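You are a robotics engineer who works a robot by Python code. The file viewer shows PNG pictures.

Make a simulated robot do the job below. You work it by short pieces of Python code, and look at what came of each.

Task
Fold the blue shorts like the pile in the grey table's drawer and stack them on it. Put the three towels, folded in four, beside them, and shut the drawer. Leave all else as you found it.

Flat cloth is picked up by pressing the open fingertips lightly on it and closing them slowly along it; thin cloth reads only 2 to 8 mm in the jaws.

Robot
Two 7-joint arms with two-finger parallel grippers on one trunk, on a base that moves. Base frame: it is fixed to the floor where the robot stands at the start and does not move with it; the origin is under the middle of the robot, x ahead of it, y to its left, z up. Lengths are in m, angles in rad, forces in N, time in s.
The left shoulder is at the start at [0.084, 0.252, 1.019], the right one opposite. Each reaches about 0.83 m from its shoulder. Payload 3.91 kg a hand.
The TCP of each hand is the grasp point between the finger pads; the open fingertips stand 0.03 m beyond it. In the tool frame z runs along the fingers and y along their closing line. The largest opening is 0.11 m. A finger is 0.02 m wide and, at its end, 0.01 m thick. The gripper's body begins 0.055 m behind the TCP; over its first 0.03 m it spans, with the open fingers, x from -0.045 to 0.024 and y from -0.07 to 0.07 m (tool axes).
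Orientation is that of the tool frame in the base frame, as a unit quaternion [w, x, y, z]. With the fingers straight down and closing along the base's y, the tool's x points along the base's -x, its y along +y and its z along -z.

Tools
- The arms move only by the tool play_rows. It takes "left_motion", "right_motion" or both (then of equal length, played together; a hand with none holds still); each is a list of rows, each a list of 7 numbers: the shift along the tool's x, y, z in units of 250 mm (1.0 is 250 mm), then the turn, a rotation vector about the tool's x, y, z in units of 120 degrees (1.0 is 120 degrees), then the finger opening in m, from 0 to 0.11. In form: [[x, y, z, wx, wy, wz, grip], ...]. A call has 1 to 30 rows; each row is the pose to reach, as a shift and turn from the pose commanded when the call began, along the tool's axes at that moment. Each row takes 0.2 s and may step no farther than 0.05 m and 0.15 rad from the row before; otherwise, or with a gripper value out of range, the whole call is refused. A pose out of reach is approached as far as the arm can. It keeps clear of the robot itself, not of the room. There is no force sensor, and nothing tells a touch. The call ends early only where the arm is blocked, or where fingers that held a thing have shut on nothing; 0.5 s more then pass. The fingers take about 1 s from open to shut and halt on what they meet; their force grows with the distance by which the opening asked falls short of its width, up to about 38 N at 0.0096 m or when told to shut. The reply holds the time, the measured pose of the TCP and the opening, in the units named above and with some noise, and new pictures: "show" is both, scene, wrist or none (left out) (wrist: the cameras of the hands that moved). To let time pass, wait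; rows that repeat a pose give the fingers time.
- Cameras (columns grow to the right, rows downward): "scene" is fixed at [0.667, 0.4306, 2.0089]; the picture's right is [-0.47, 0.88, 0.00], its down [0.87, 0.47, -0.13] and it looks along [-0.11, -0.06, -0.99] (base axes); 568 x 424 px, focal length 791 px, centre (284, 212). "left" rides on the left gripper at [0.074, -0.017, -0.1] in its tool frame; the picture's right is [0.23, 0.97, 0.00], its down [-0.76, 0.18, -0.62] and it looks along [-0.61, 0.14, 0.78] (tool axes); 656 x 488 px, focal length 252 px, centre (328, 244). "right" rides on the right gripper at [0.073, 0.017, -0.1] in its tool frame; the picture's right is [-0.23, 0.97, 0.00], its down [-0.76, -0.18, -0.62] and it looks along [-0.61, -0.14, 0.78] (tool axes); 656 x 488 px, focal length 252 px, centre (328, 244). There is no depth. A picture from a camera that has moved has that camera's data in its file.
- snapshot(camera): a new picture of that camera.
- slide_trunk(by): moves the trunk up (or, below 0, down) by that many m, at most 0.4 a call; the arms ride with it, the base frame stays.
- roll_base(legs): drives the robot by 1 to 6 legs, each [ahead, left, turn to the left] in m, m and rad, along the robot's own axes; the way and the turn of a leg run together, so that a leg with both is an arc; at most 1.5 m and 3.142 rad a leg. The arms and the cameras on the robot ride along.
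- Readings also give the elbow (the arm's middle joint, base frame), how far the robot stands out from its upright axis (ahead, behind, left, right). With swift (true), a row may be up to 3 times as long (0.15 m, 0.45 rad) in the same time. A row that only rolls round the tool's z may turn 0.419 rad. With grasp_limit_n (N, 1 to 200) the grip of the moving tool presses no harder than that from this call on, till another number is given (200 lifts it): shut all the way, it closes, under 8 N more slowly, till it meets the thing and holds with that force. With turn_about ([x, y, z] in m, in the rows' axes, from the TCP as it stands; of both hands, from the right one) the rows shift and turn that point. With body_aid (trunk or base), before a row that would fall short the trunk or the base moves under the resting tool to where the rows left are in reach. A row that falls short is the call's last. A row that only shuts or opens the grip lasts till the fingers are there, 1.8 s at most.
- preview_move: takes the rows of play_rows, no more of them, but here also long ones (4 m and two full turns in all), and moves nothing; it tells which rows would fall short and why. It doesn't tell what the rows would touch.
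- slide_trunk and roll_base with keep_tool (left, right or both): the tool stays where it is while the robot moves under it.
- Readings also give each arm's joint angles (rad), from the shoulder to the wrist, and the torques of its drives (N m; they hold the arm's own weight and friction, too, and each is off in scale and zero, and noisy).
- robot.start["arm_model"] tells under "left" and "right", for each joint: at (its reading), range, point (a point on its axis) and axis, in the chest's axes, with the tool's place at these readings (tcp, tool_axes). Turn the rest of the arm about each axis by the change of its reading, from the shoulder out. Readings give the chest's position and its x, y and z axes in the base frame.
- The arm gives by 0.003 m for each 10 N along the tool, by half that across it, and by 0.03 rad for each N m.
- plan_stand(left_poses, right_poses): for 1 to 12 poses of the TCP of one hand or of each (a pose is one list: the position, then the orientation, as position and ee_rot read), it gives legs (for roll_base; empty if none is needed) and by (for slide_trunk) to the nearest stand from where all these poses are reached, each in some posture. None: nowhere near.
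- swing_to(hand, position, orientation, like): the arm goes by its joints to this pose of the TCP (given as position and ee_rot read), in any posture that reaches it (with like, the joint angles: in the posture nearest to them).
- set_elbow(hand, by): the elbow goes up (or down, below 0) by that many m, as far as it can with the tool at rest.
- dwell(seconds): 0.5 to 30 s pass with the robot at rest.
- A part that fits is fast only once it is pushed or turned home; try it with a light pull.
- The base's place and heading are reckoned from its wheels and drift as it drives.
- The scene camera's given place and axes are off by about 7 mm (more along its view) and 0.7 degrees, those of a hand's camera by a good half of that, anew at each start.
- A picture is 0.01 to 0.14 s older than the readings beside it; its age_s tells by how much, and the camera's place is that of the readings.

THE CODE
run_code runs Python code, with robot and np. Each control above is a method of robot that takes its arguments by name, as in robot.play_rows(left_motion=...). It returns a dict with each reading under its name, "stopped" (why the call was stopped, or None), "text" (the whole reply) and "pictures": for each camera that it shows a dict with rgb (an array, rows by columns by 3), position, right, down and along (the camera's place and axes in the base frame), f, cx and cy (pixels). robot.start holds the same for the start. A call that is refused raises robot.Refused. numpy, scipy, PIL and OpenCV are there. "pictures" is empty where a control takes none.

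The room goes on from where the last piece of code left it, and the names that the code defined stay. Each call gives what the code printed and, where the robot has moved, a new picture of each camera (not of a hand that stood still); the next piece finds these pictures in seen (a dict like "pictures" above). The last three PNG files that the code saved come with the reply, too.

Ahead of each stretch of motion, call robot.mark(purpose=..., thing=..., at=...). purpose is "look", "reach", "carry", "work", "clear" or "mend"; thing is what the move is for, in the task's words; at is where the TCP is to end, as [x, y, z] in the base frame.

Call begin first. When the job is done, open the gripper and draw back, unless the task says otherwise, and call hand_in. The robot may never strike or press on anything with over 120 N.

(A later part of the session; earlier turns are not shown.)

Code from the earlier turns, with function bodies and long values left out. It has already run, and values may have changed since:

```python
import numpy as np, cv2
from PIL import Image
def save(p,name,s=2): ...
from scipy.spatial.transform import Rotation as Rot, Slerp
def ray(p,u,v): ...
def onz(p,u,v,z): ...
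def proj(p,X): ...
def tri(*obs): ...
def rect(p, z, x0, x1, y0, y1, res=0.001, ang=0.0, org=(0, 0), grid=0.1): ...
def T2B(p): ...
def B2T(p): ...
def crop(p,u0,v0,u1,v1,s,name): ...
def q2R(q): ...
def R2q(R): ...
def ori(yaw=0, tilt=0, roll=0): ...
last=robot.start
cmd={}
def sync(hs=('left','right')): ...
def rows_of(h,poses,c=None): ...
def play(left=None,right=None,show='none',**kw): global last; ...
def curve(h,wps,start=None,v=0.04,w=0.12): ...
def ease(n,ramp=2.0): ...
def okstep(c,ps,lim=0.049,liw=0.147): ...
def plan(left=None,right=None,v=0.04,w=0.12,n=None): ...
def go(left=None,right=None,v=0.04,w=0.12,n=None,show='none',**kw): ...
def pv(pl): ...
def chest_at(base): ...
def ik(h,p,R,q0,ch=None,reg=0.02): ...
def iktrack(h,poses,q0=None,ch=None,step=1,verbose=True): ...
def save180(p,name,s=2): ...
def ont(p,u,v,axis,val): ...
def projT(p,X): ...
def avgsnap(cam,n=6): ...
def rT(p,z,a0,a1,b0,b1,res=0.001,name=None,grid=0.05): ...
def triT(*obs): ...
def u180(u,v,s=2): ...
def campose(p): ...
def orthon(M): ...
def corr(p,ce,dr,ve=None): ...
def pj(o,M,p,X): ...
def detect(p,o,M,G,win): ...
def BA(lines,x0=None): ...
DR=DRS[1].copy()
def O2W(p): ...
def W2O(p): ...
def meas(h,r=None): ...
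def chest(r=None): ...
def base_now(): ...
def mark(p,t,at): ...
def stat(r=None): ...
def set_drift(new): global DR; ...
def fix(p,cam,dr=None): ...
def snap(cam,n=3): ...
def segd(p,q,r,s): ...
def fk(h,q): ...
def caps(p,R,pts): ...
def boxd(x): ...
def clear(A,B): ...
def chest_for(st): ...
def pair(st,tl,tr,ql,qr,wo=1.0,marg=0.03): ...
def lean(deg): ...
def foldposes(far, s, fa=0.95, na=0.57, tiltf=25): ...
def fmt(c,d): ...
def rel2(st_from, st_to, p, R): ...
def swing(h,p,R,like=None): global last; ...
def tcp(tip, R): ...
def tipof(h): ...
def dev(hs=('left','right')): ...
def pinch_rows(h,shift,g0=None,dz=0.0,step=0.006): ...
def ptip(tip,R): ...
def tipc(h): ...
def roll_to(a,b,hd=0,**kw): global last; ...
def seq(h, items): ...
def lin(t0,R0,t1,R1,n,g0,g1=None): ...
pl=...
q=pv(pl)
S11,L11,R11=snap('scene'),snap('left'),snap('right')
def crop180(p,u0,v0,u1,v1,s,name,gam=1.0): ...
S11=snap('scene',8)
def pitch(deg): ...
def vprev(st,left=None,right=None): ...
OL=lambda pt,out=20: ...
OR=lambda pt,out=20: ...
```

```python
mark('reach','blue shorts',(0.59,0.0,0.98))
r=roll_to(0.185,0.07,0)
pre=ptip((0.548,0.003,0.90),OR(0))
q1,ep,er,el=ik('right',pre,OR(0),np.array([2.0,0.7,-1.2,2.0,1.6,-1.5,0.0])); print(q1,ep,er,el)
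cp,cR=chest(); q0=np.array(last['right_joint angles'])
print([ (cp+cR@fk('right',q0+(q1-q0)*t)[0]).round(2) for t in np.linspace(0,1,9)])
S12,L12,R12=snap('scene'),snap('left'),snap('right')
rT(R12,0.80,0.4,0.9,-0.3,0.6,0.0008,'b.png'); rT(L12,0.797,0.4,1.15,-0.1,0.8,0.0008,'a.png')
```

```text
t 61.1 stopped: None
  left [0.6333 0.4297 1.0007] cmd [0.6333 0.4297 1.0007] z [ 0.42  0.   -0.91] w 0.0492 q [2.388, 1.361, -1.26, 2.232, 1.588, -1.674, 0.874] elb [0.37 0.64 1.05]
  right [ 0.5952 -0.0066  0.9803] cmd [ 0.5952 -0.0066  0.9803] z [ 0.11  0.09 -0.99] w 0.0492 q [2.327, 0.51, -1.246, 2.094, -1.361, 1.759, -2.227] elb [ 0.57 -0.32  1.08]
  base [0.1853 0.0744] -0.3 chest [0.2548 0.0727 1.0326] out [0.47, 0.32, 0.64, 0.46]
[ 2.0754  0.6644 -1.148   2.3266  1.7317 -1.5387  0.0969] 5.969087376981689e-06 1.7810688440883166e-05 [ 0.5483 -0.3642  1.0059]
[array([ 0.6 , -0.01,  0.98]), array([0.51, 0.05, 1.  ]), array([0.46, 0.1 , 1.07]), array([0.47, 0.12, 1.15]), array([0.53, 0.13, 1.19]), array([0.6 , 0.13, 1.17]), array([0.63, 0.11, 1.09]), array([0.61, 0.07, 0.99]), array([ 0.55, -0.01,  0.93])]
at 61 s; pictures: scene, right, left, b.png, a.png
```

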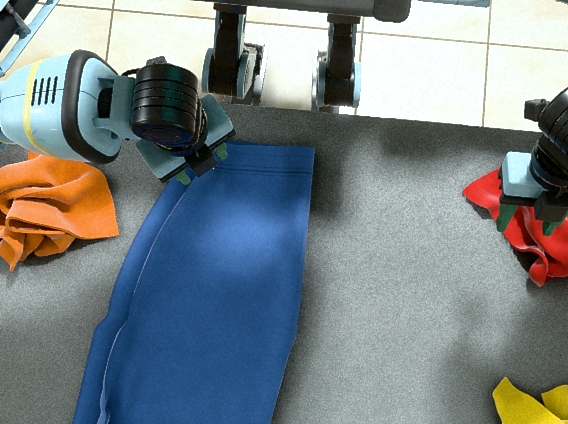

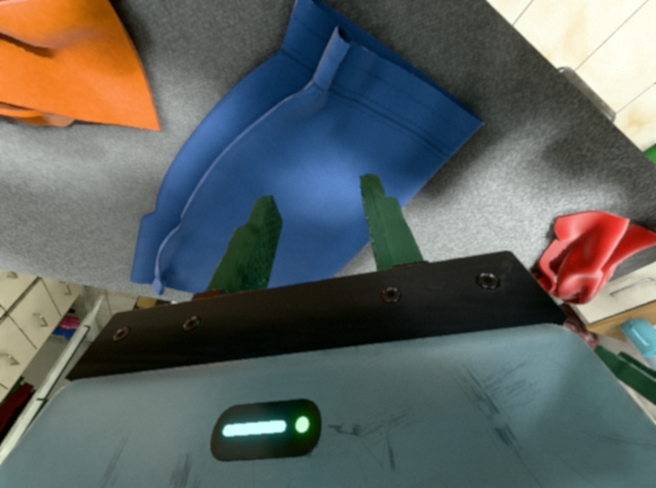

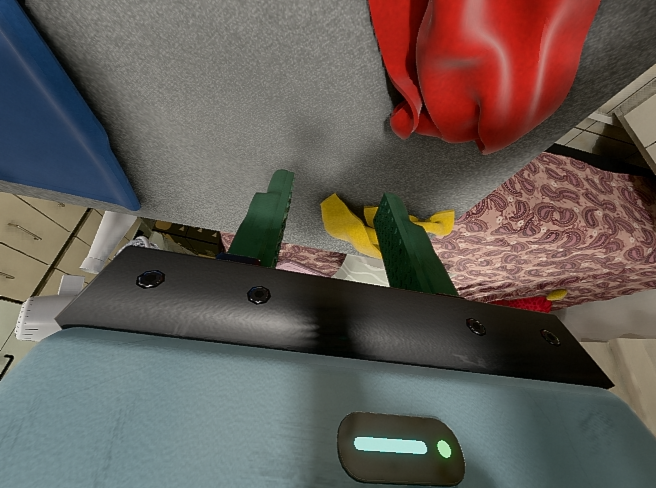

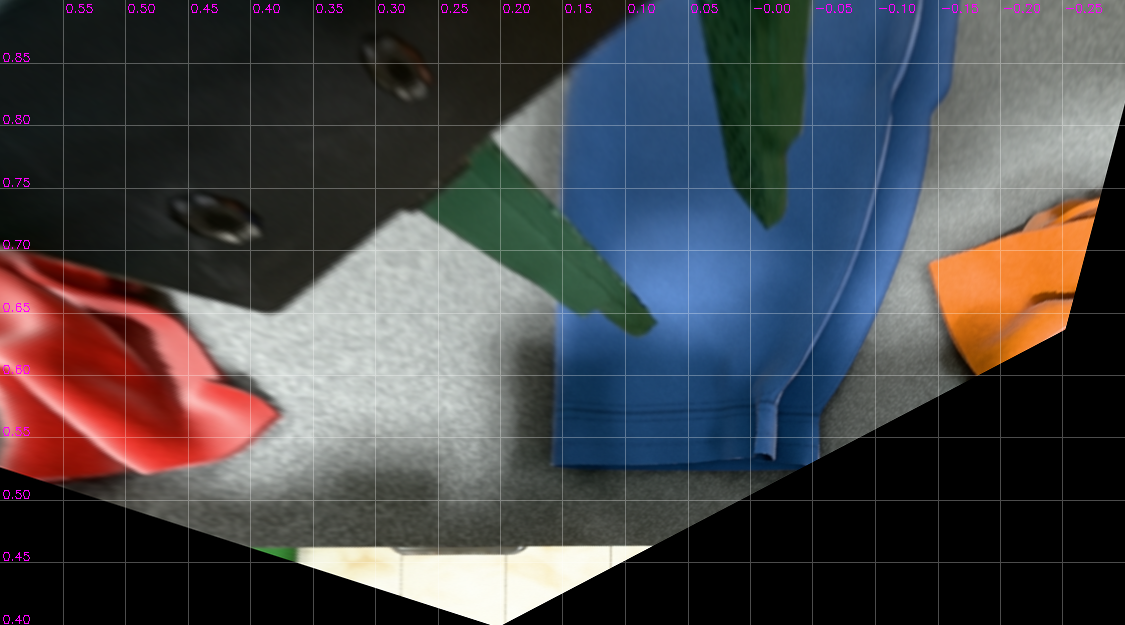

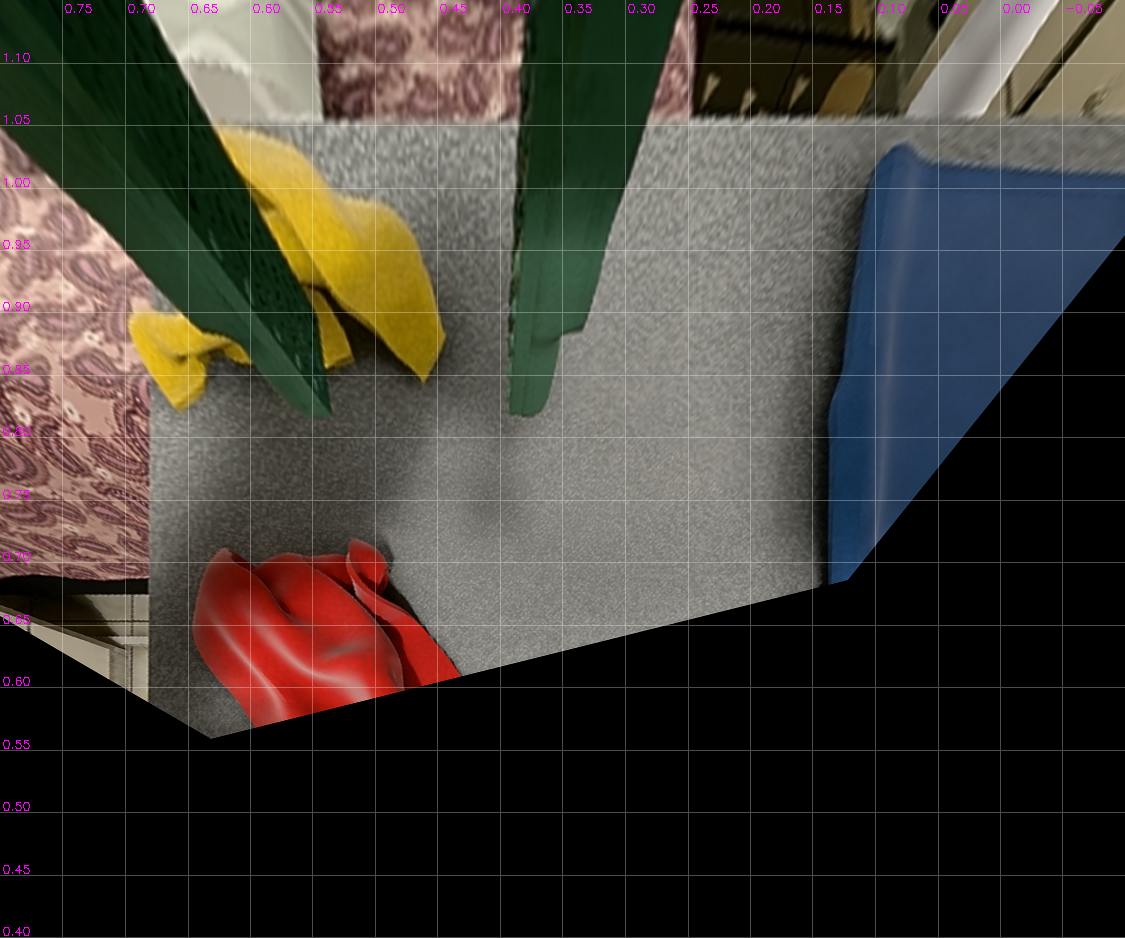

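```python
set_drift(DR+np.array([0.002,0.011,0]))
pre=ptip((0.555,0.003,0.92),OR(0))
mark('reach','blue shorts',pre)
try:
    swing('right',pre,OR(0),q1); stat()
except robot.Refused as e: print('refused',e)
```

```text
t 66.7 stopped: None
  left [0.634  0.4411 1.0009] cmd [0.6353 0.4407 1.0007] z [ 0.42  0.   -0.91] w 0.0492 q [2.386, 1.361, -1.262, 2.234, 1.587, -1.672, 0.876] elb [0.37 0.65 1.05]
  right [ 0.5542 -0.007   0.9477] cmd [ 0.5542 -0.007   0.9477] z [ 0.    0.34 -0.94] w 0.0492 q [2.087, 0.682, -1.093, 2.302, 1.787, -1.578, 0.07] elb [ 0.55 -0.36  1.01]
  base [0.187  0.0854] -0.3 chest [0.2558 0.0833 1.0335] out [0.46, 0.32, 0.64, 0.52]
at 67 s; pictures: scene, right
```

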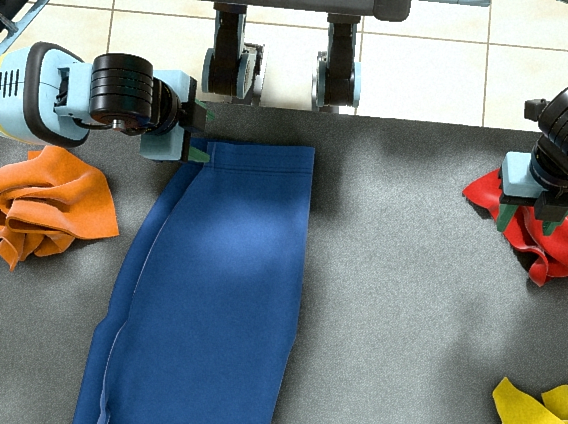

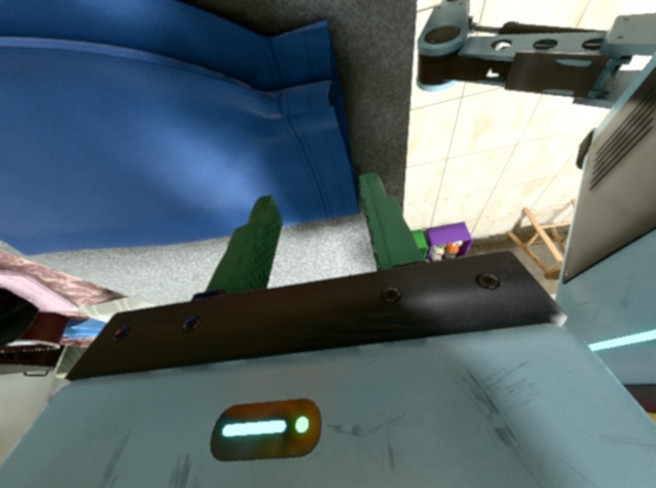

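```python
S13=snap('scene'); p,R=meas('right'); tp=p+R.apply([0,-0.0296,0.03]); print(tp,projT(S13,tp),projT(S13,p+R.apply([0,0.0296,0.03])))
crop(S13,160,80,260,180,8,'a.png')
W=lambda b,O:[((0.55,b,0.87),O(6)),((0.545,b,0.80),O(6)),((0.555,b,1.06),O(10)),((0.61,b,1.01),O(0)),((0.83,b,0.83),O(-20)),((0.88,b,0.83),O(0))]
q=vprev(base_now(),W(0.133,OL),W(0.003,OR))
gl=tcp((0.5465,0.133,0.7975),OL(6)); gr=tcp((0.5465,0.003,0.7975),OR(6))
pl=plan(left=[(gl+[0.02,0.07,0.11],ori(-70,20,0),0.055),(gl+[0,0.005,0.05],OL(6)),(gl+[0,0,0.015],OL(6))],right=[(gr+[0,0,0.05],OR(6),0.055),(gr+[0,0,0.015],OR(6))],v=0.04,w=0.13)
for h,p,R in (('left',gl,OL(6)),('right',gr,OR(6))): pl[h]+=[(p+[0,0,z],R,0.055) for z in (0.008,0.003,0)]
q2=pv(pl)
```

```text
[0.5838 0.0033 0.9195] [205.5143 162.8343] [209.735  121.8372]
43 rows: every row is in reach
18 rows: every row is in reach
at 67 s; pictures: scene, a.png
```

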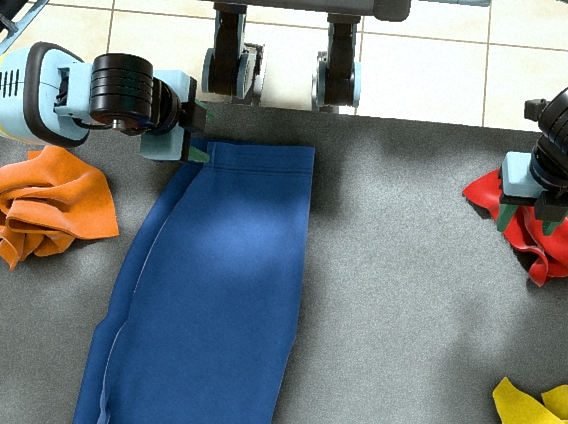

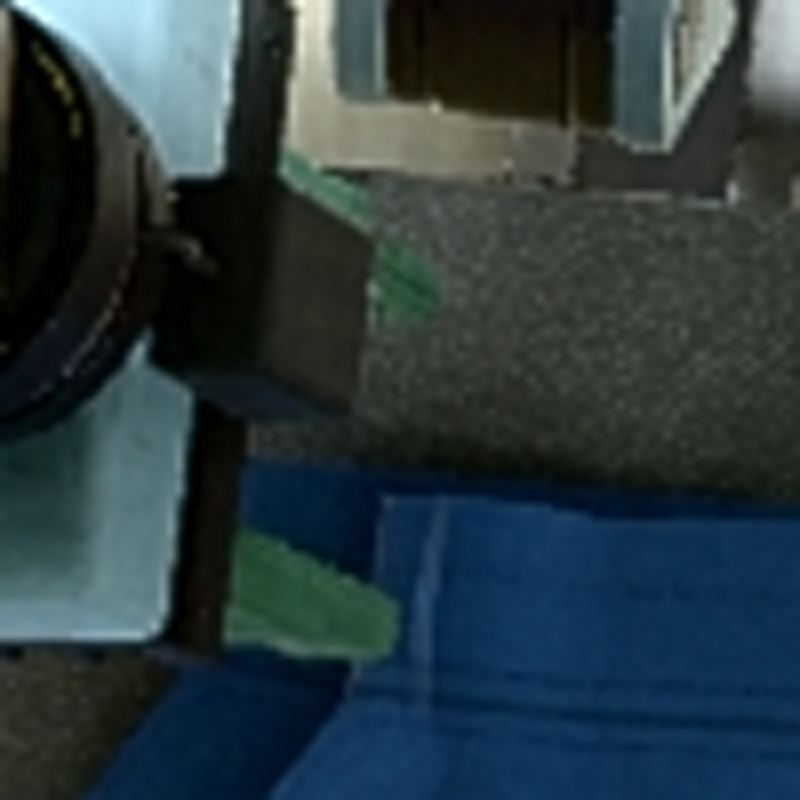

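```python
for h in pl: pl[h]=[(p+[0.002,0,0],R,g) for p,R,g in pl[h]]
mark('reach','blue shorts',gl)
r=play(**pl,show='wrist'); dev()
```

```text
left tip [0.5481 0.1331 0.8053] dev mm [-0.4  0.1  7.8] rot [-0.001  0.001  0.   ] w 0.0548 tq [8.41, -0.93, 0.84, -1.16, 0.25, -0.67, 0.02]
right tip [0.5481 0.0034 0.8024] dev mm [-0.3  0.4  4.9] rot [0.001 0.003 0.003] w 0.0548 tq [7.35, 2.35, 3.13, -0.07, -0.25, -0.48, -0.32]
at 71 s; pictures: scene, right, left
```

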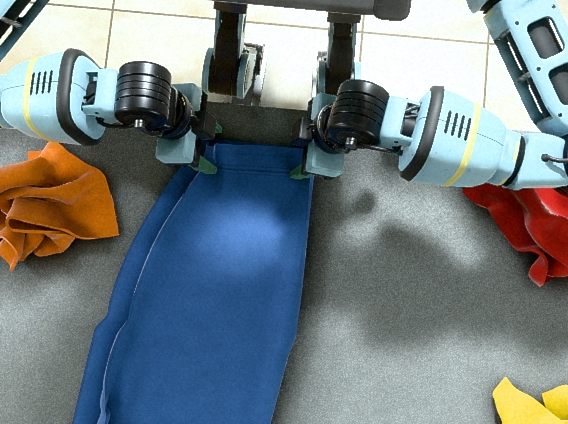

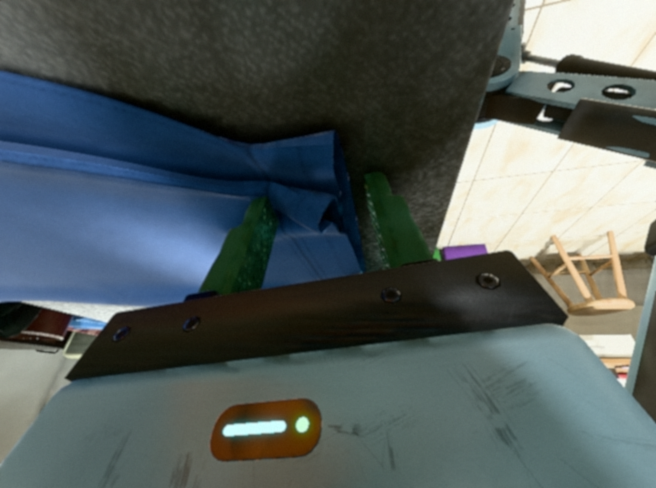

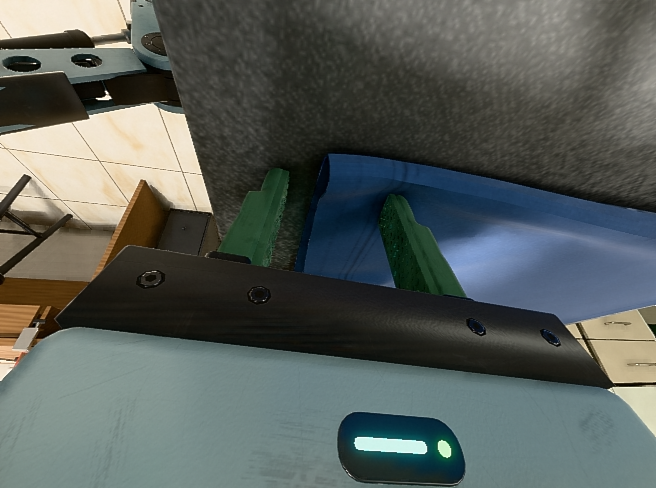

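```python
mark('work','blue shorts',cmd['left'][0]+[0.017,0,0.003])
r=play(left=pinch_rows('left',(0.017,0,0),dz=0.0035),right=pinch_rows('right',(0.017,0,0),dz=0.001),show='wrist'); dev()
crop(r['pictures']['left'],200,100,460,300,4,'a.png'); crop(r['pictures']['right'],200,100,460,300,4,'b.png')
```

```text
left tip [0.5624 0.1327 0.8066] dev mm [-3.1 -0.2  5.5] rot [-0.004 -0.002 -0.005] w 0.0107 tq [10.51, 1.0, 1.95, -3.39, -0.34, -1.05, 0.19]
right tip [0.5633 0.0048 0.8033] dev mm [-2.1  1.6  4.7] rot [ 0.005 -0.     0.008] w 0.0044 tq [8.67, 4.36, 4.11, -1.68, -0.82, -1.36, -0.18]
at 73 s; pictures: scene, right, left, a.png, b.png
```

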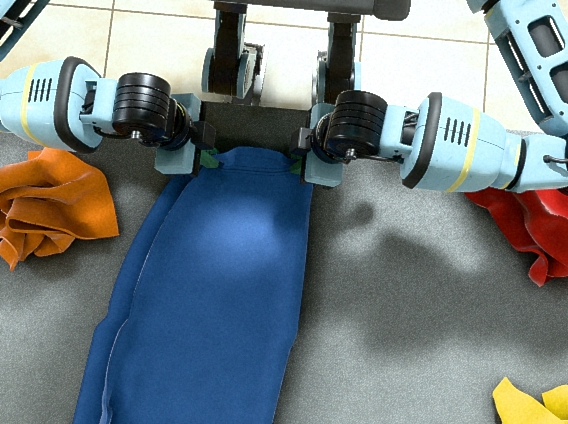

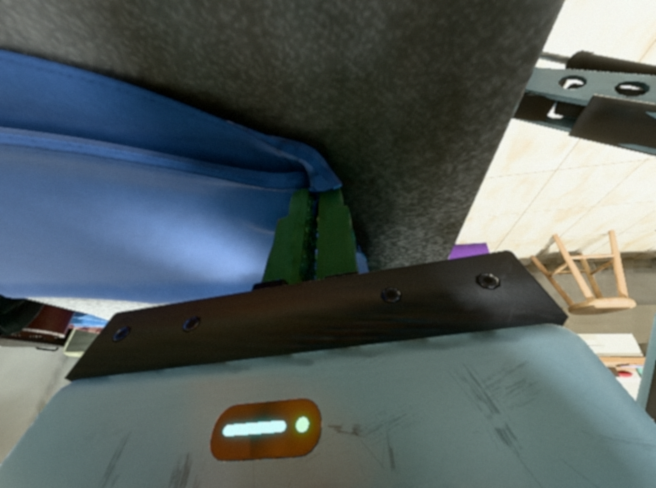

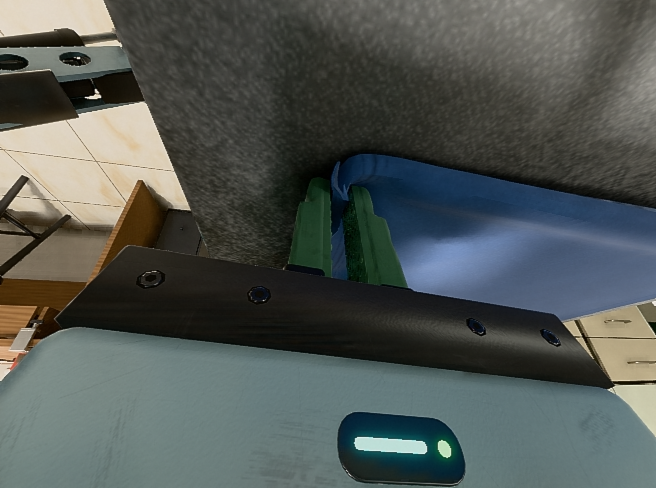

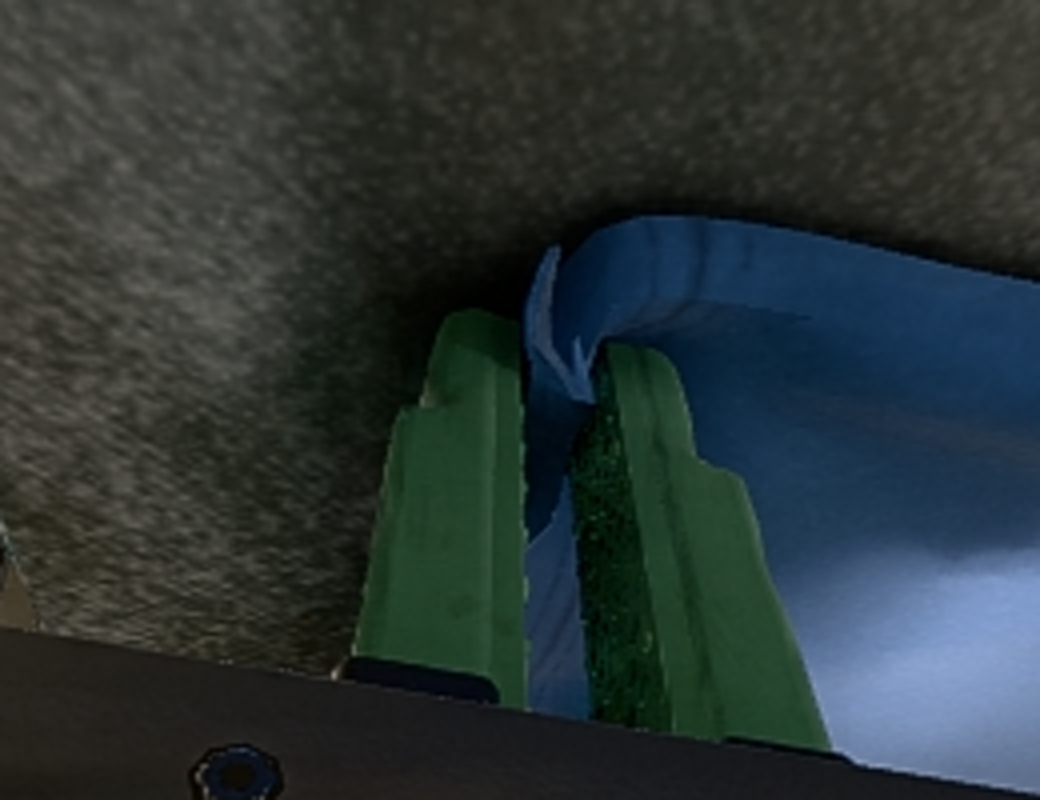

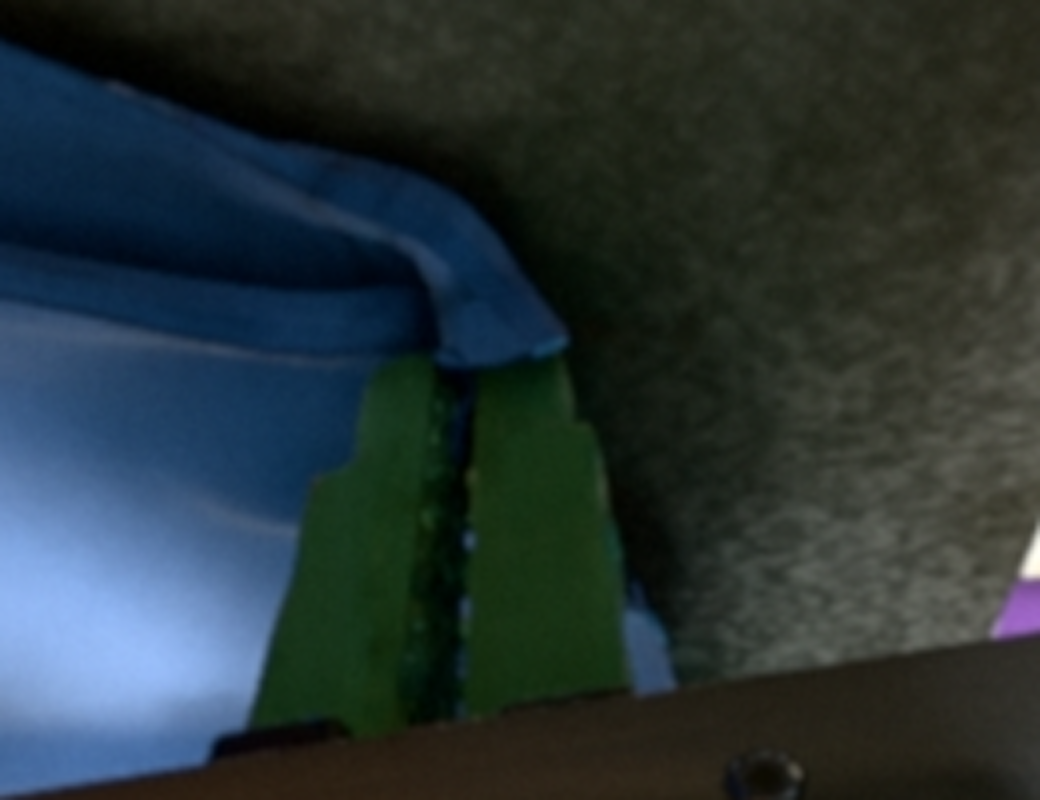

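```python
def both(wl,wr,v=0.03,w=0.1,show='both',purpose=None,thing=None,check=True,**kw):
    a={}
    for h,w_ in (('left',wl),('right',wr)):
        if w_: a[h]=[(ptip(x[0],x[1]),x[1],x[2] if len(x)>2 else None) for x in w_]
    pl=plan(**a,v=v,w=w)
    if check:
        q=pv(pl)
        if 'every' not in q['text']: return None
    if purpose: mark(purpose,thing,list(pl.values())[0][-1][0])
    return play(**pl,show=show,**kw)
r=both([((0.555,0.133,0.87),OL(10)),((0.54,0.133,1.045),OL(8))],[((0.555,0.003,0.87),OR(10)),((0.54,0.003,1.045),OR(8))],v=0.03,purpose='work',thing='blue shorts'); dev()
S14=snap('scene'); rT(S14,0.803,0.4,1.0,-0.3,0.6,0.0008,'c.png')
```

```text
10 rows: every row is in reach
left tip [0.5394 0.1323 1.0422] dev mm [-0.6 -0.6 -0.1] rot [-0.001 -0.001 -0.002] w 0.0104 tq [12.96, -0.5, 5.05, -5.94, -0.23, 0.18, 0.15]
right tip [0.5411 0.0027 1.043 ] dev mm [ 0.9 -0.3  0.7] rot [-0.001 -0.005 -0.004] w 0.0044 tq [11.88, -0.02, 6.42, -3.71, -0.25, 0.42, -0.06]
at 76 s; pictures: scene, right, left, c.png
```

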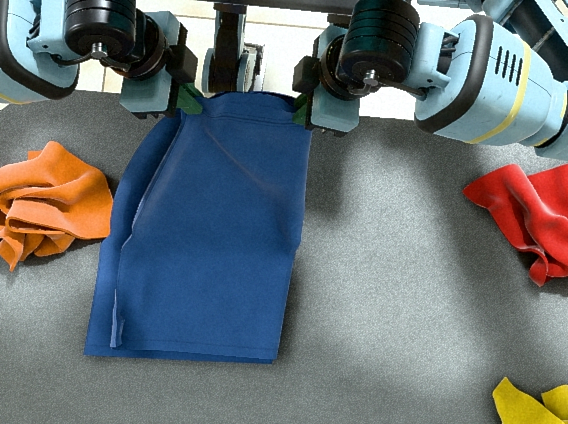

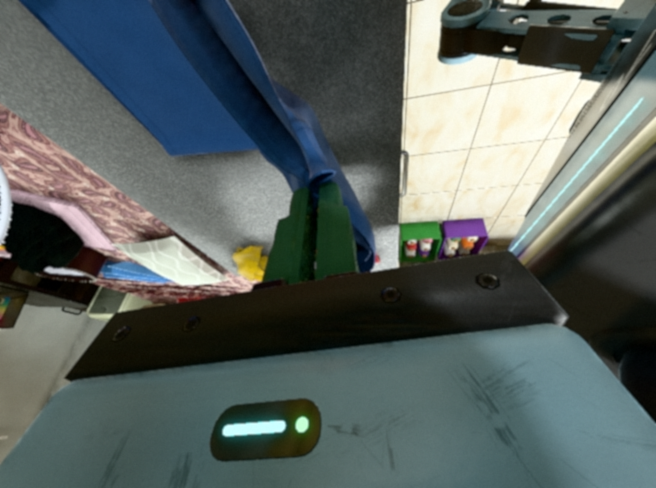

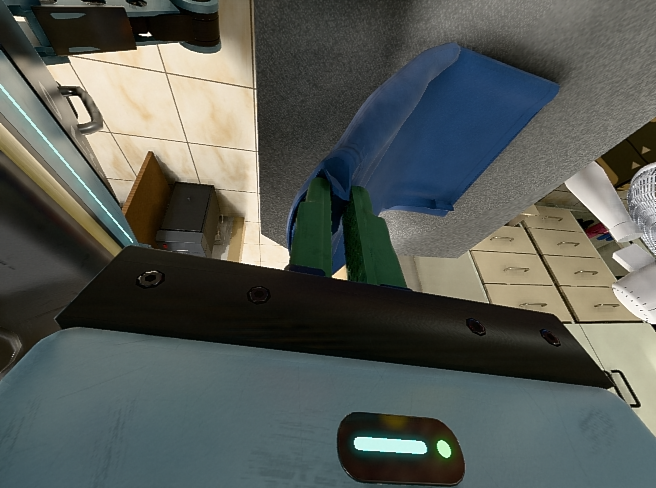

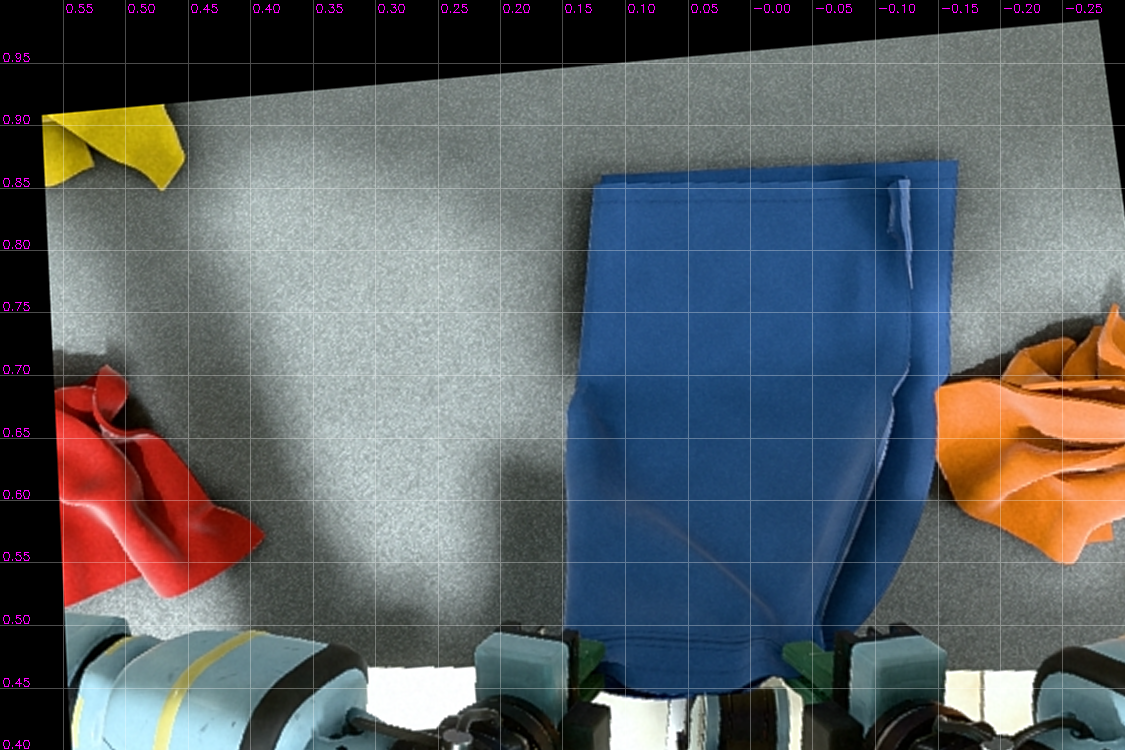

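```python
r=both([((0.52,0.155,1.08),OL(0))],[((0.517,0.025,1.08),OR(0))],v=0.022,purpose='work',thing='blue shorts'); dev()
S14=snap('scene'); rT(S14,0.803,0.4,1.0,-0.3,0.6,0.0008,'c.png')
```

```text
4 rows: right hand would fall short: row 3, 4 (row 3: the arm would meet the robot's body; short by 0.008 m and 0.017 rad; the last pose is in reach with the trunk moved by 0.05 m; with body_aid the robot looks for a place from which the rows are in reach)
left tip [0.5394 0.1323 1.0422] dev mm [-0.6 -0.6 -0.1] rot [-0.001 -0.001 -0.002] w 0.0104 tq [12.96, -0.5, 5.05, -5.94, -0.23, 0.18, 0.15]
right tip [0.5411 0.0027 1.043 ] dev mm [ 0.9 -0.3  0.7] rot [-0.001 -0.005 -0.004] w 0.0044 tq [11.88, -0.02, 6.42, -3.71, -0.25, 0.42, -0.06]
at 76 s; pictures: scene, c.png
```

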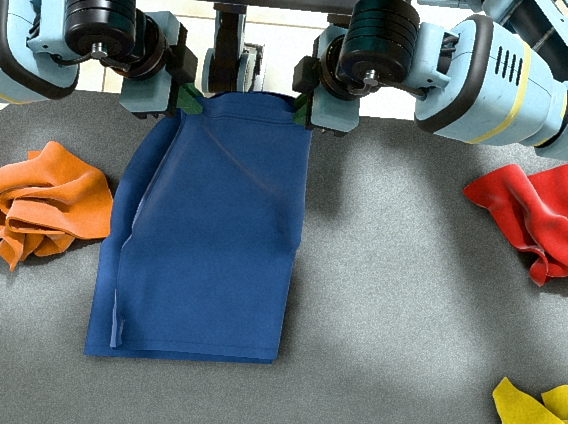

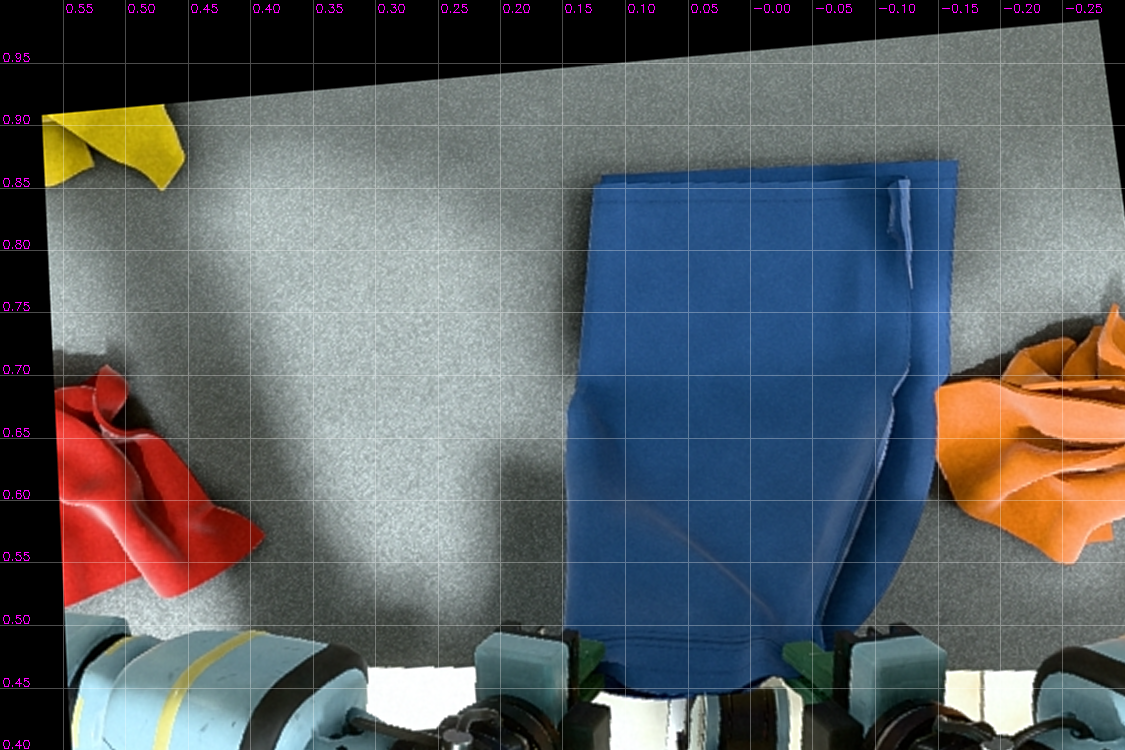

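```python
for aa,zz,pt in ((0.53,1.088,-3),(0.535,1.09,-5),(0.54,1.095,-5)):
    r=both([((aa+0.002,0.153,zz),OL(pt))],[((aa,0.023,zz),OR(pt))],v=0.022,purpose='work',thing='blue shorts')
    if r: break
dev()
S14=snap('scene'); rT(S14,0.803,0.4,1.0,-0.3,0.6,0.0008,'c.png')
```

```text
4 rows: every row is in reach
left tip [0.5316 0.1529 1.0846] dev mm [-0.4 -0.2 -0.7] rot [0.005 0.002 0.004] w 0.0104 tq [13.47, -1.07, 4.99, -5.14, -0.06, 0.25, 0.2]
right tip [0.531  0.0234 1.085 ] dev mm [ 1.1  0.5 -0.3] rot [-0.002  0.001 -0.002] w 0.0044 tq [12.53, 0.42, 6.87, -3.09, -0.03, 0.4, -0.1]
at 78 s; pictures: scene, right, left, c.png
```

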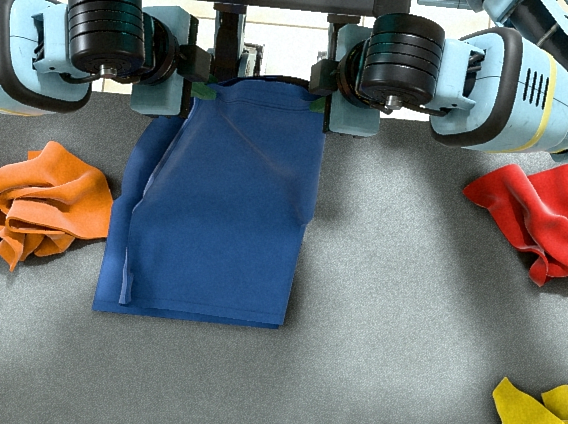

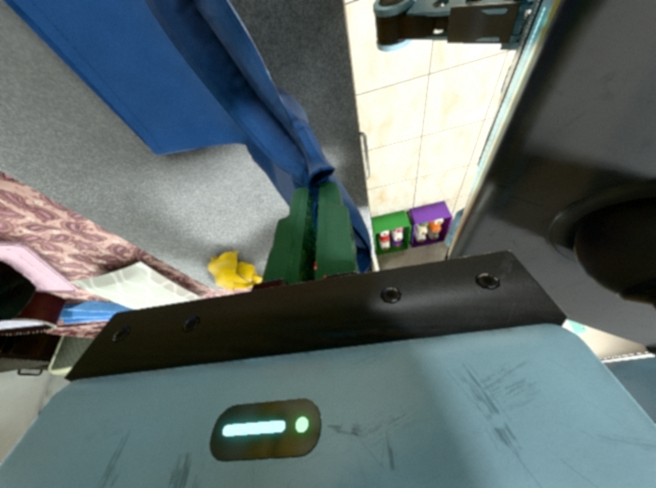

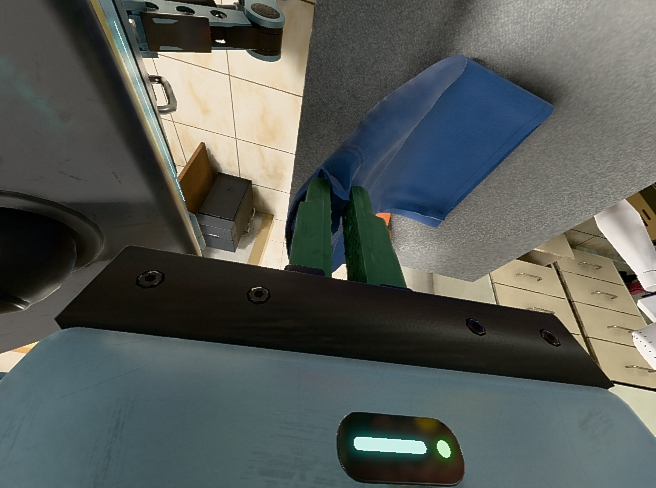

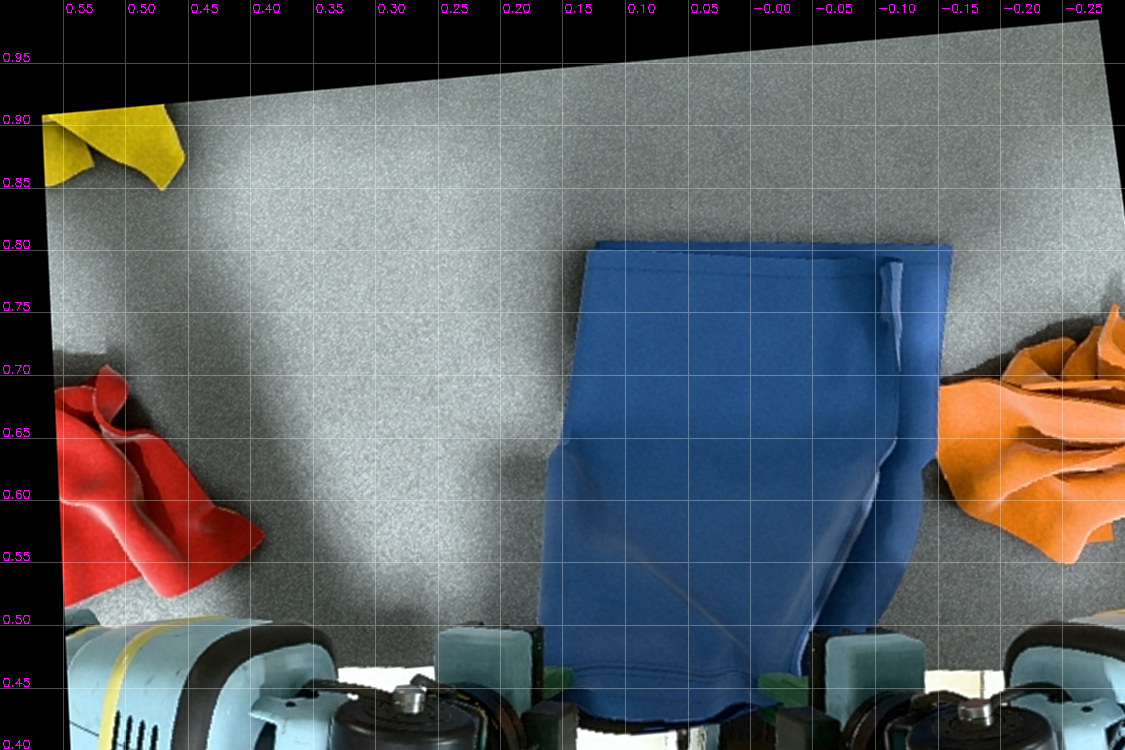

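```python
r=both([((0.605,0.143,1.02),OL(-5)),((0.72,0.137,0.92),OL(-14)),((0.828,0.133,0.832),OL(-22))],[((0.603,0.013,1.02),OR(-5)),((0.718,0.007,0.92),OR(-14)),((0.826,0.003,0.832),OR(-22))],v=0.028,purpose='work',thing='blue shorts'); dev()
S15=snap('scene'); rT(S15,0.81,0.4,1.0,-0.3,0.6,0.0008,'c.png')
```

```text
16 rows: every row is in reach
left tip [0.8266 0.1339 0.8297] dev mm [-1.6  1.   0.4] rot [ 0.    -0.007  0.004] w 0.0104 tq [24.2, -1.09, 1.16, -0.08, 0.18, -0.33, 0.27]
right tip [0.8264 0.0026 0.8298] dev mm [ 0.4 -0.5  0.4] rot [ 0.001  0.002 -0.003] w 0.0044 tq [21.28, 0.53, 3.65, 2.16, 0.22, -0.15, -0.03]
at 82 s; pictures: scene, right, left, c.png
```

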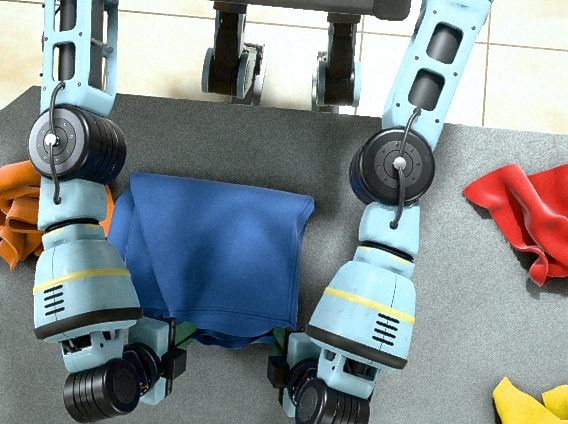

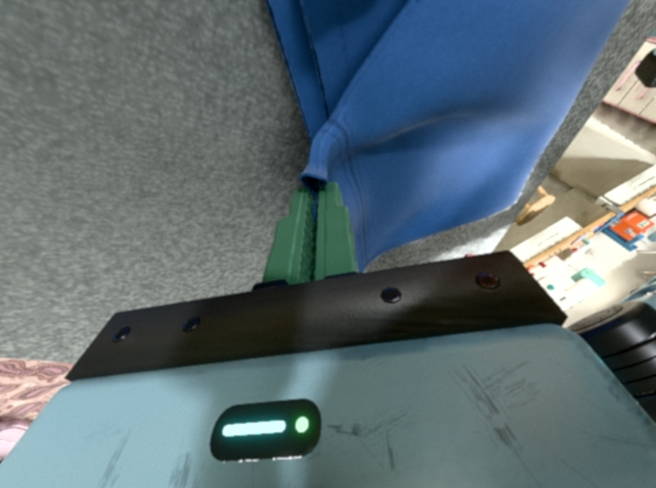

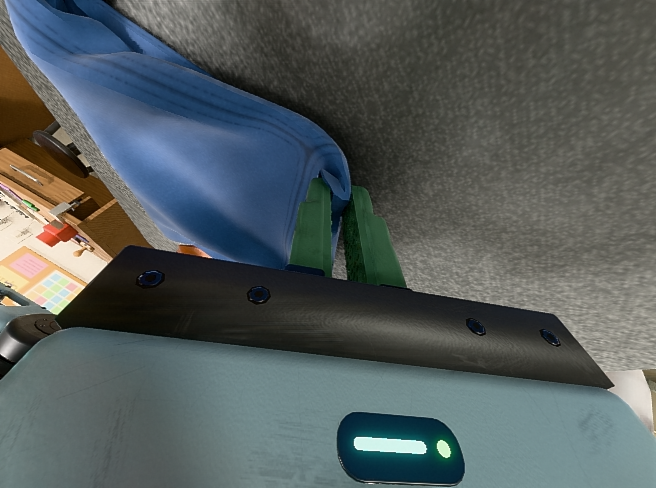

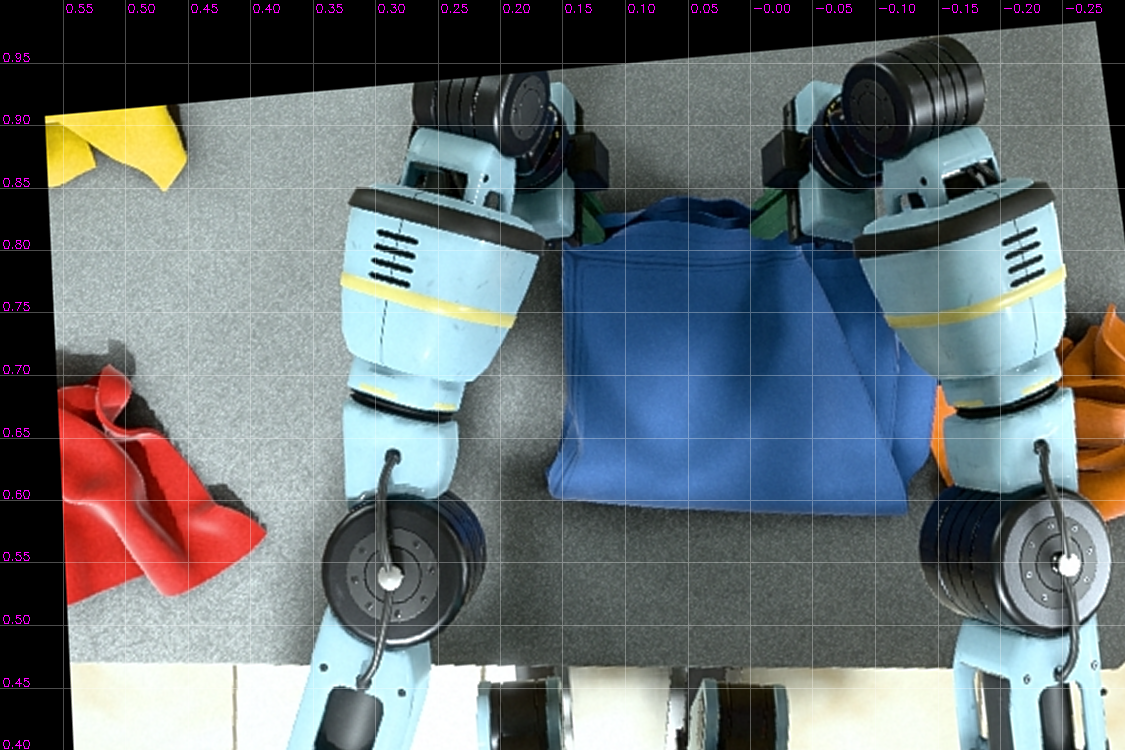

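```python
def rel_rows(h,O,b,a1):
    t0=tipc(h)
    return seq(h,lin(t0,O(-22),(a1,b,0.817),O(-18),3,0)+lin((a1,b,0.817),O(-18),(a1+0.002,b,0.816),O(-16),2,0.024,0.026)+lin((a1+0.002,b,0.816),O(-16),(a1+0.05,b,0.813),O(6),4,0.026)+lin((a1+0.05,b,0.813),O(6),(a1+0.045,b,0.87),O(12),3,0.026,0.035))
pl=dict(left=rel_rows('left',OL,0.133,0.843),right=rel_rows('right',OR,0.003,0.846)); q=pv(pl)
if 'every' in q['text']:
    mark('clear','blue shorts',pl['left'][-1][0]); r=play(**pl); dev()
    r=both([((0.76,0.25,0.95),ori(-60,20,0)),((0.62,0.40,0.96),ori(-15,15,-10),0.045)],[((0.76,-0.08,0.95),ori(80,20,0)),((0.60,-0.13,0.96),ori(70,20,0),0.06)],v=0.045,w=0.13)
S16=snap('scene'); rT(S16,0.81,0.4,1.0,-0.3,0.6,0.0008,'c.png')
```

```text
12 rows: left hand would fall short: row 3 (row 3: the arm is stretched; short by 0.008 m and 0.017 rad; another posture of the arm reaches the last pose; with body_aid the robot looks for a place from which the rows are in reach)
right hand would fall short: row 3 (row 3: the arm is stretched; short by 0.009 m and 0.017 rad; another posture of the arm reaches the last pose; with body_aid the robot looks for a place from which the rows are in reach)
at 82 s; pictures: scene, c.png
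```

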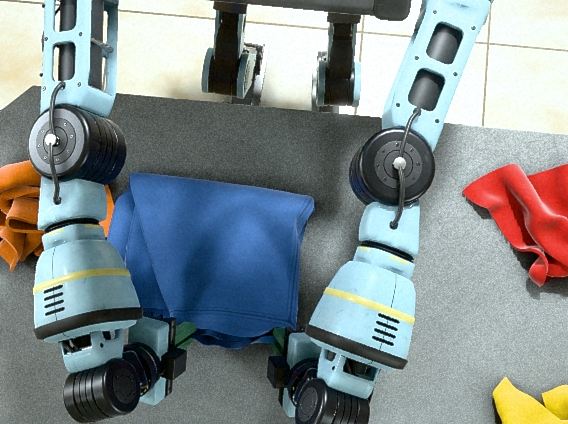

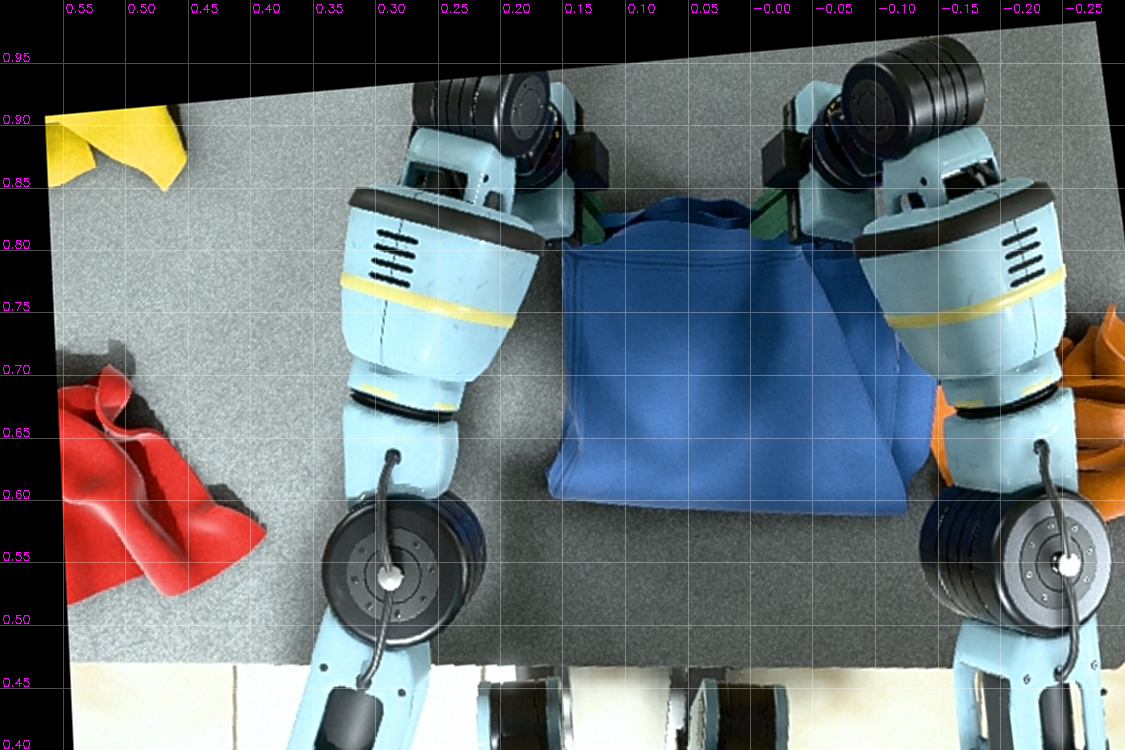

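```python
def rel_rows(h,O,b,a1):
    t0=tipc(h)
    return seq(h,lin(t0,O(-22),(a1,b,0.817),O(-12),3,0)+lin((a1,b,0.817),O(-12),(a1+0.002,b,0.816),O(-11),2,0.024,0.026)+lin((a1+0.002,b,0.816),O(-11),(a1+0.05,b,0.813),O(8),4,0.026)+lin((a1+0.05,b,0.813),O(8),(a1+0.04,b,0.87),O(12),3,0.026,0.035))
pl=dict(left=rel_rows('left',OL,0.133,0.843),right=rel_rows('right',OR,0.003,0.846)); q=pv(pl)
if 'every' in q['text']:
    mark('clear','blue shorts',pl['left'][-1][0]); r=play(**pl); dev()
    r=both([((0.76,0.25,0.94),ori(-60,20,0)),((0.62,0.40,0.93),ori(-25,25,-15),0.045)],[((0.84,-0.06,0.93),ori(85,20,0)),((0.79,-0.12,0.94),ori(80,20,0),0.06)],v=0.045,w=0.13,purpose='clear',thing='blue shorts')
S16=snap('scene'); rT(S16,0.81,0.4,1.0,-0.3,0.6,0.0008,'c.png'); stat()
```

```text
12 rows: every row is in reach
left tip [0.8826 0.1342 0.8668] dev mm [-0.4  1.1 -0.5] rot [ 0.002 -0.001  0.002] w 0.0355 tq [22.44, -1.48, 7.05, -0.34, 0.18, 0.06, 0.14]
right tip [0.8869 0.0022 0.867 ] dev mm [ 0.9 -0.9 -0.3] rot [ 0.001  0.002 -0.002] w 0.0352 tq [19.49, -0.02, 7.44, 1.17, 0.01, 0.23, -0.13]
11 rows: every row is in reach
t 88.3 stopped: None
  left [0.6071 0.405  0.9575] cmd [0.6085 0.4054 0.9572] z [ 0.38 -0.18 -0.9 ] w 0.0455 q [2.25, 1.452, -1.237, 2.358, 1.663, -1.463, 0.236] elb [0.34 0.66 1.04]
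  right [ 0.7891 -0.1307  0.969 ] cmd [ 0.7882 -0.1301  0.9682] z [ 0.06  0.34 -0.94] w 0.0588 q [2.173, 0.695, -1.176, 1.433, 1.726, -1.679, -0.621] elb [ 0.54 -0.36  1.03]
  base [0.1871 0.0854] -0.3 chest [0.2557 0.0834 1.0328] out [0.66, 0.32, 0.65, 0.52]
at 88 s; pictures: scene, right, left, c.png
```

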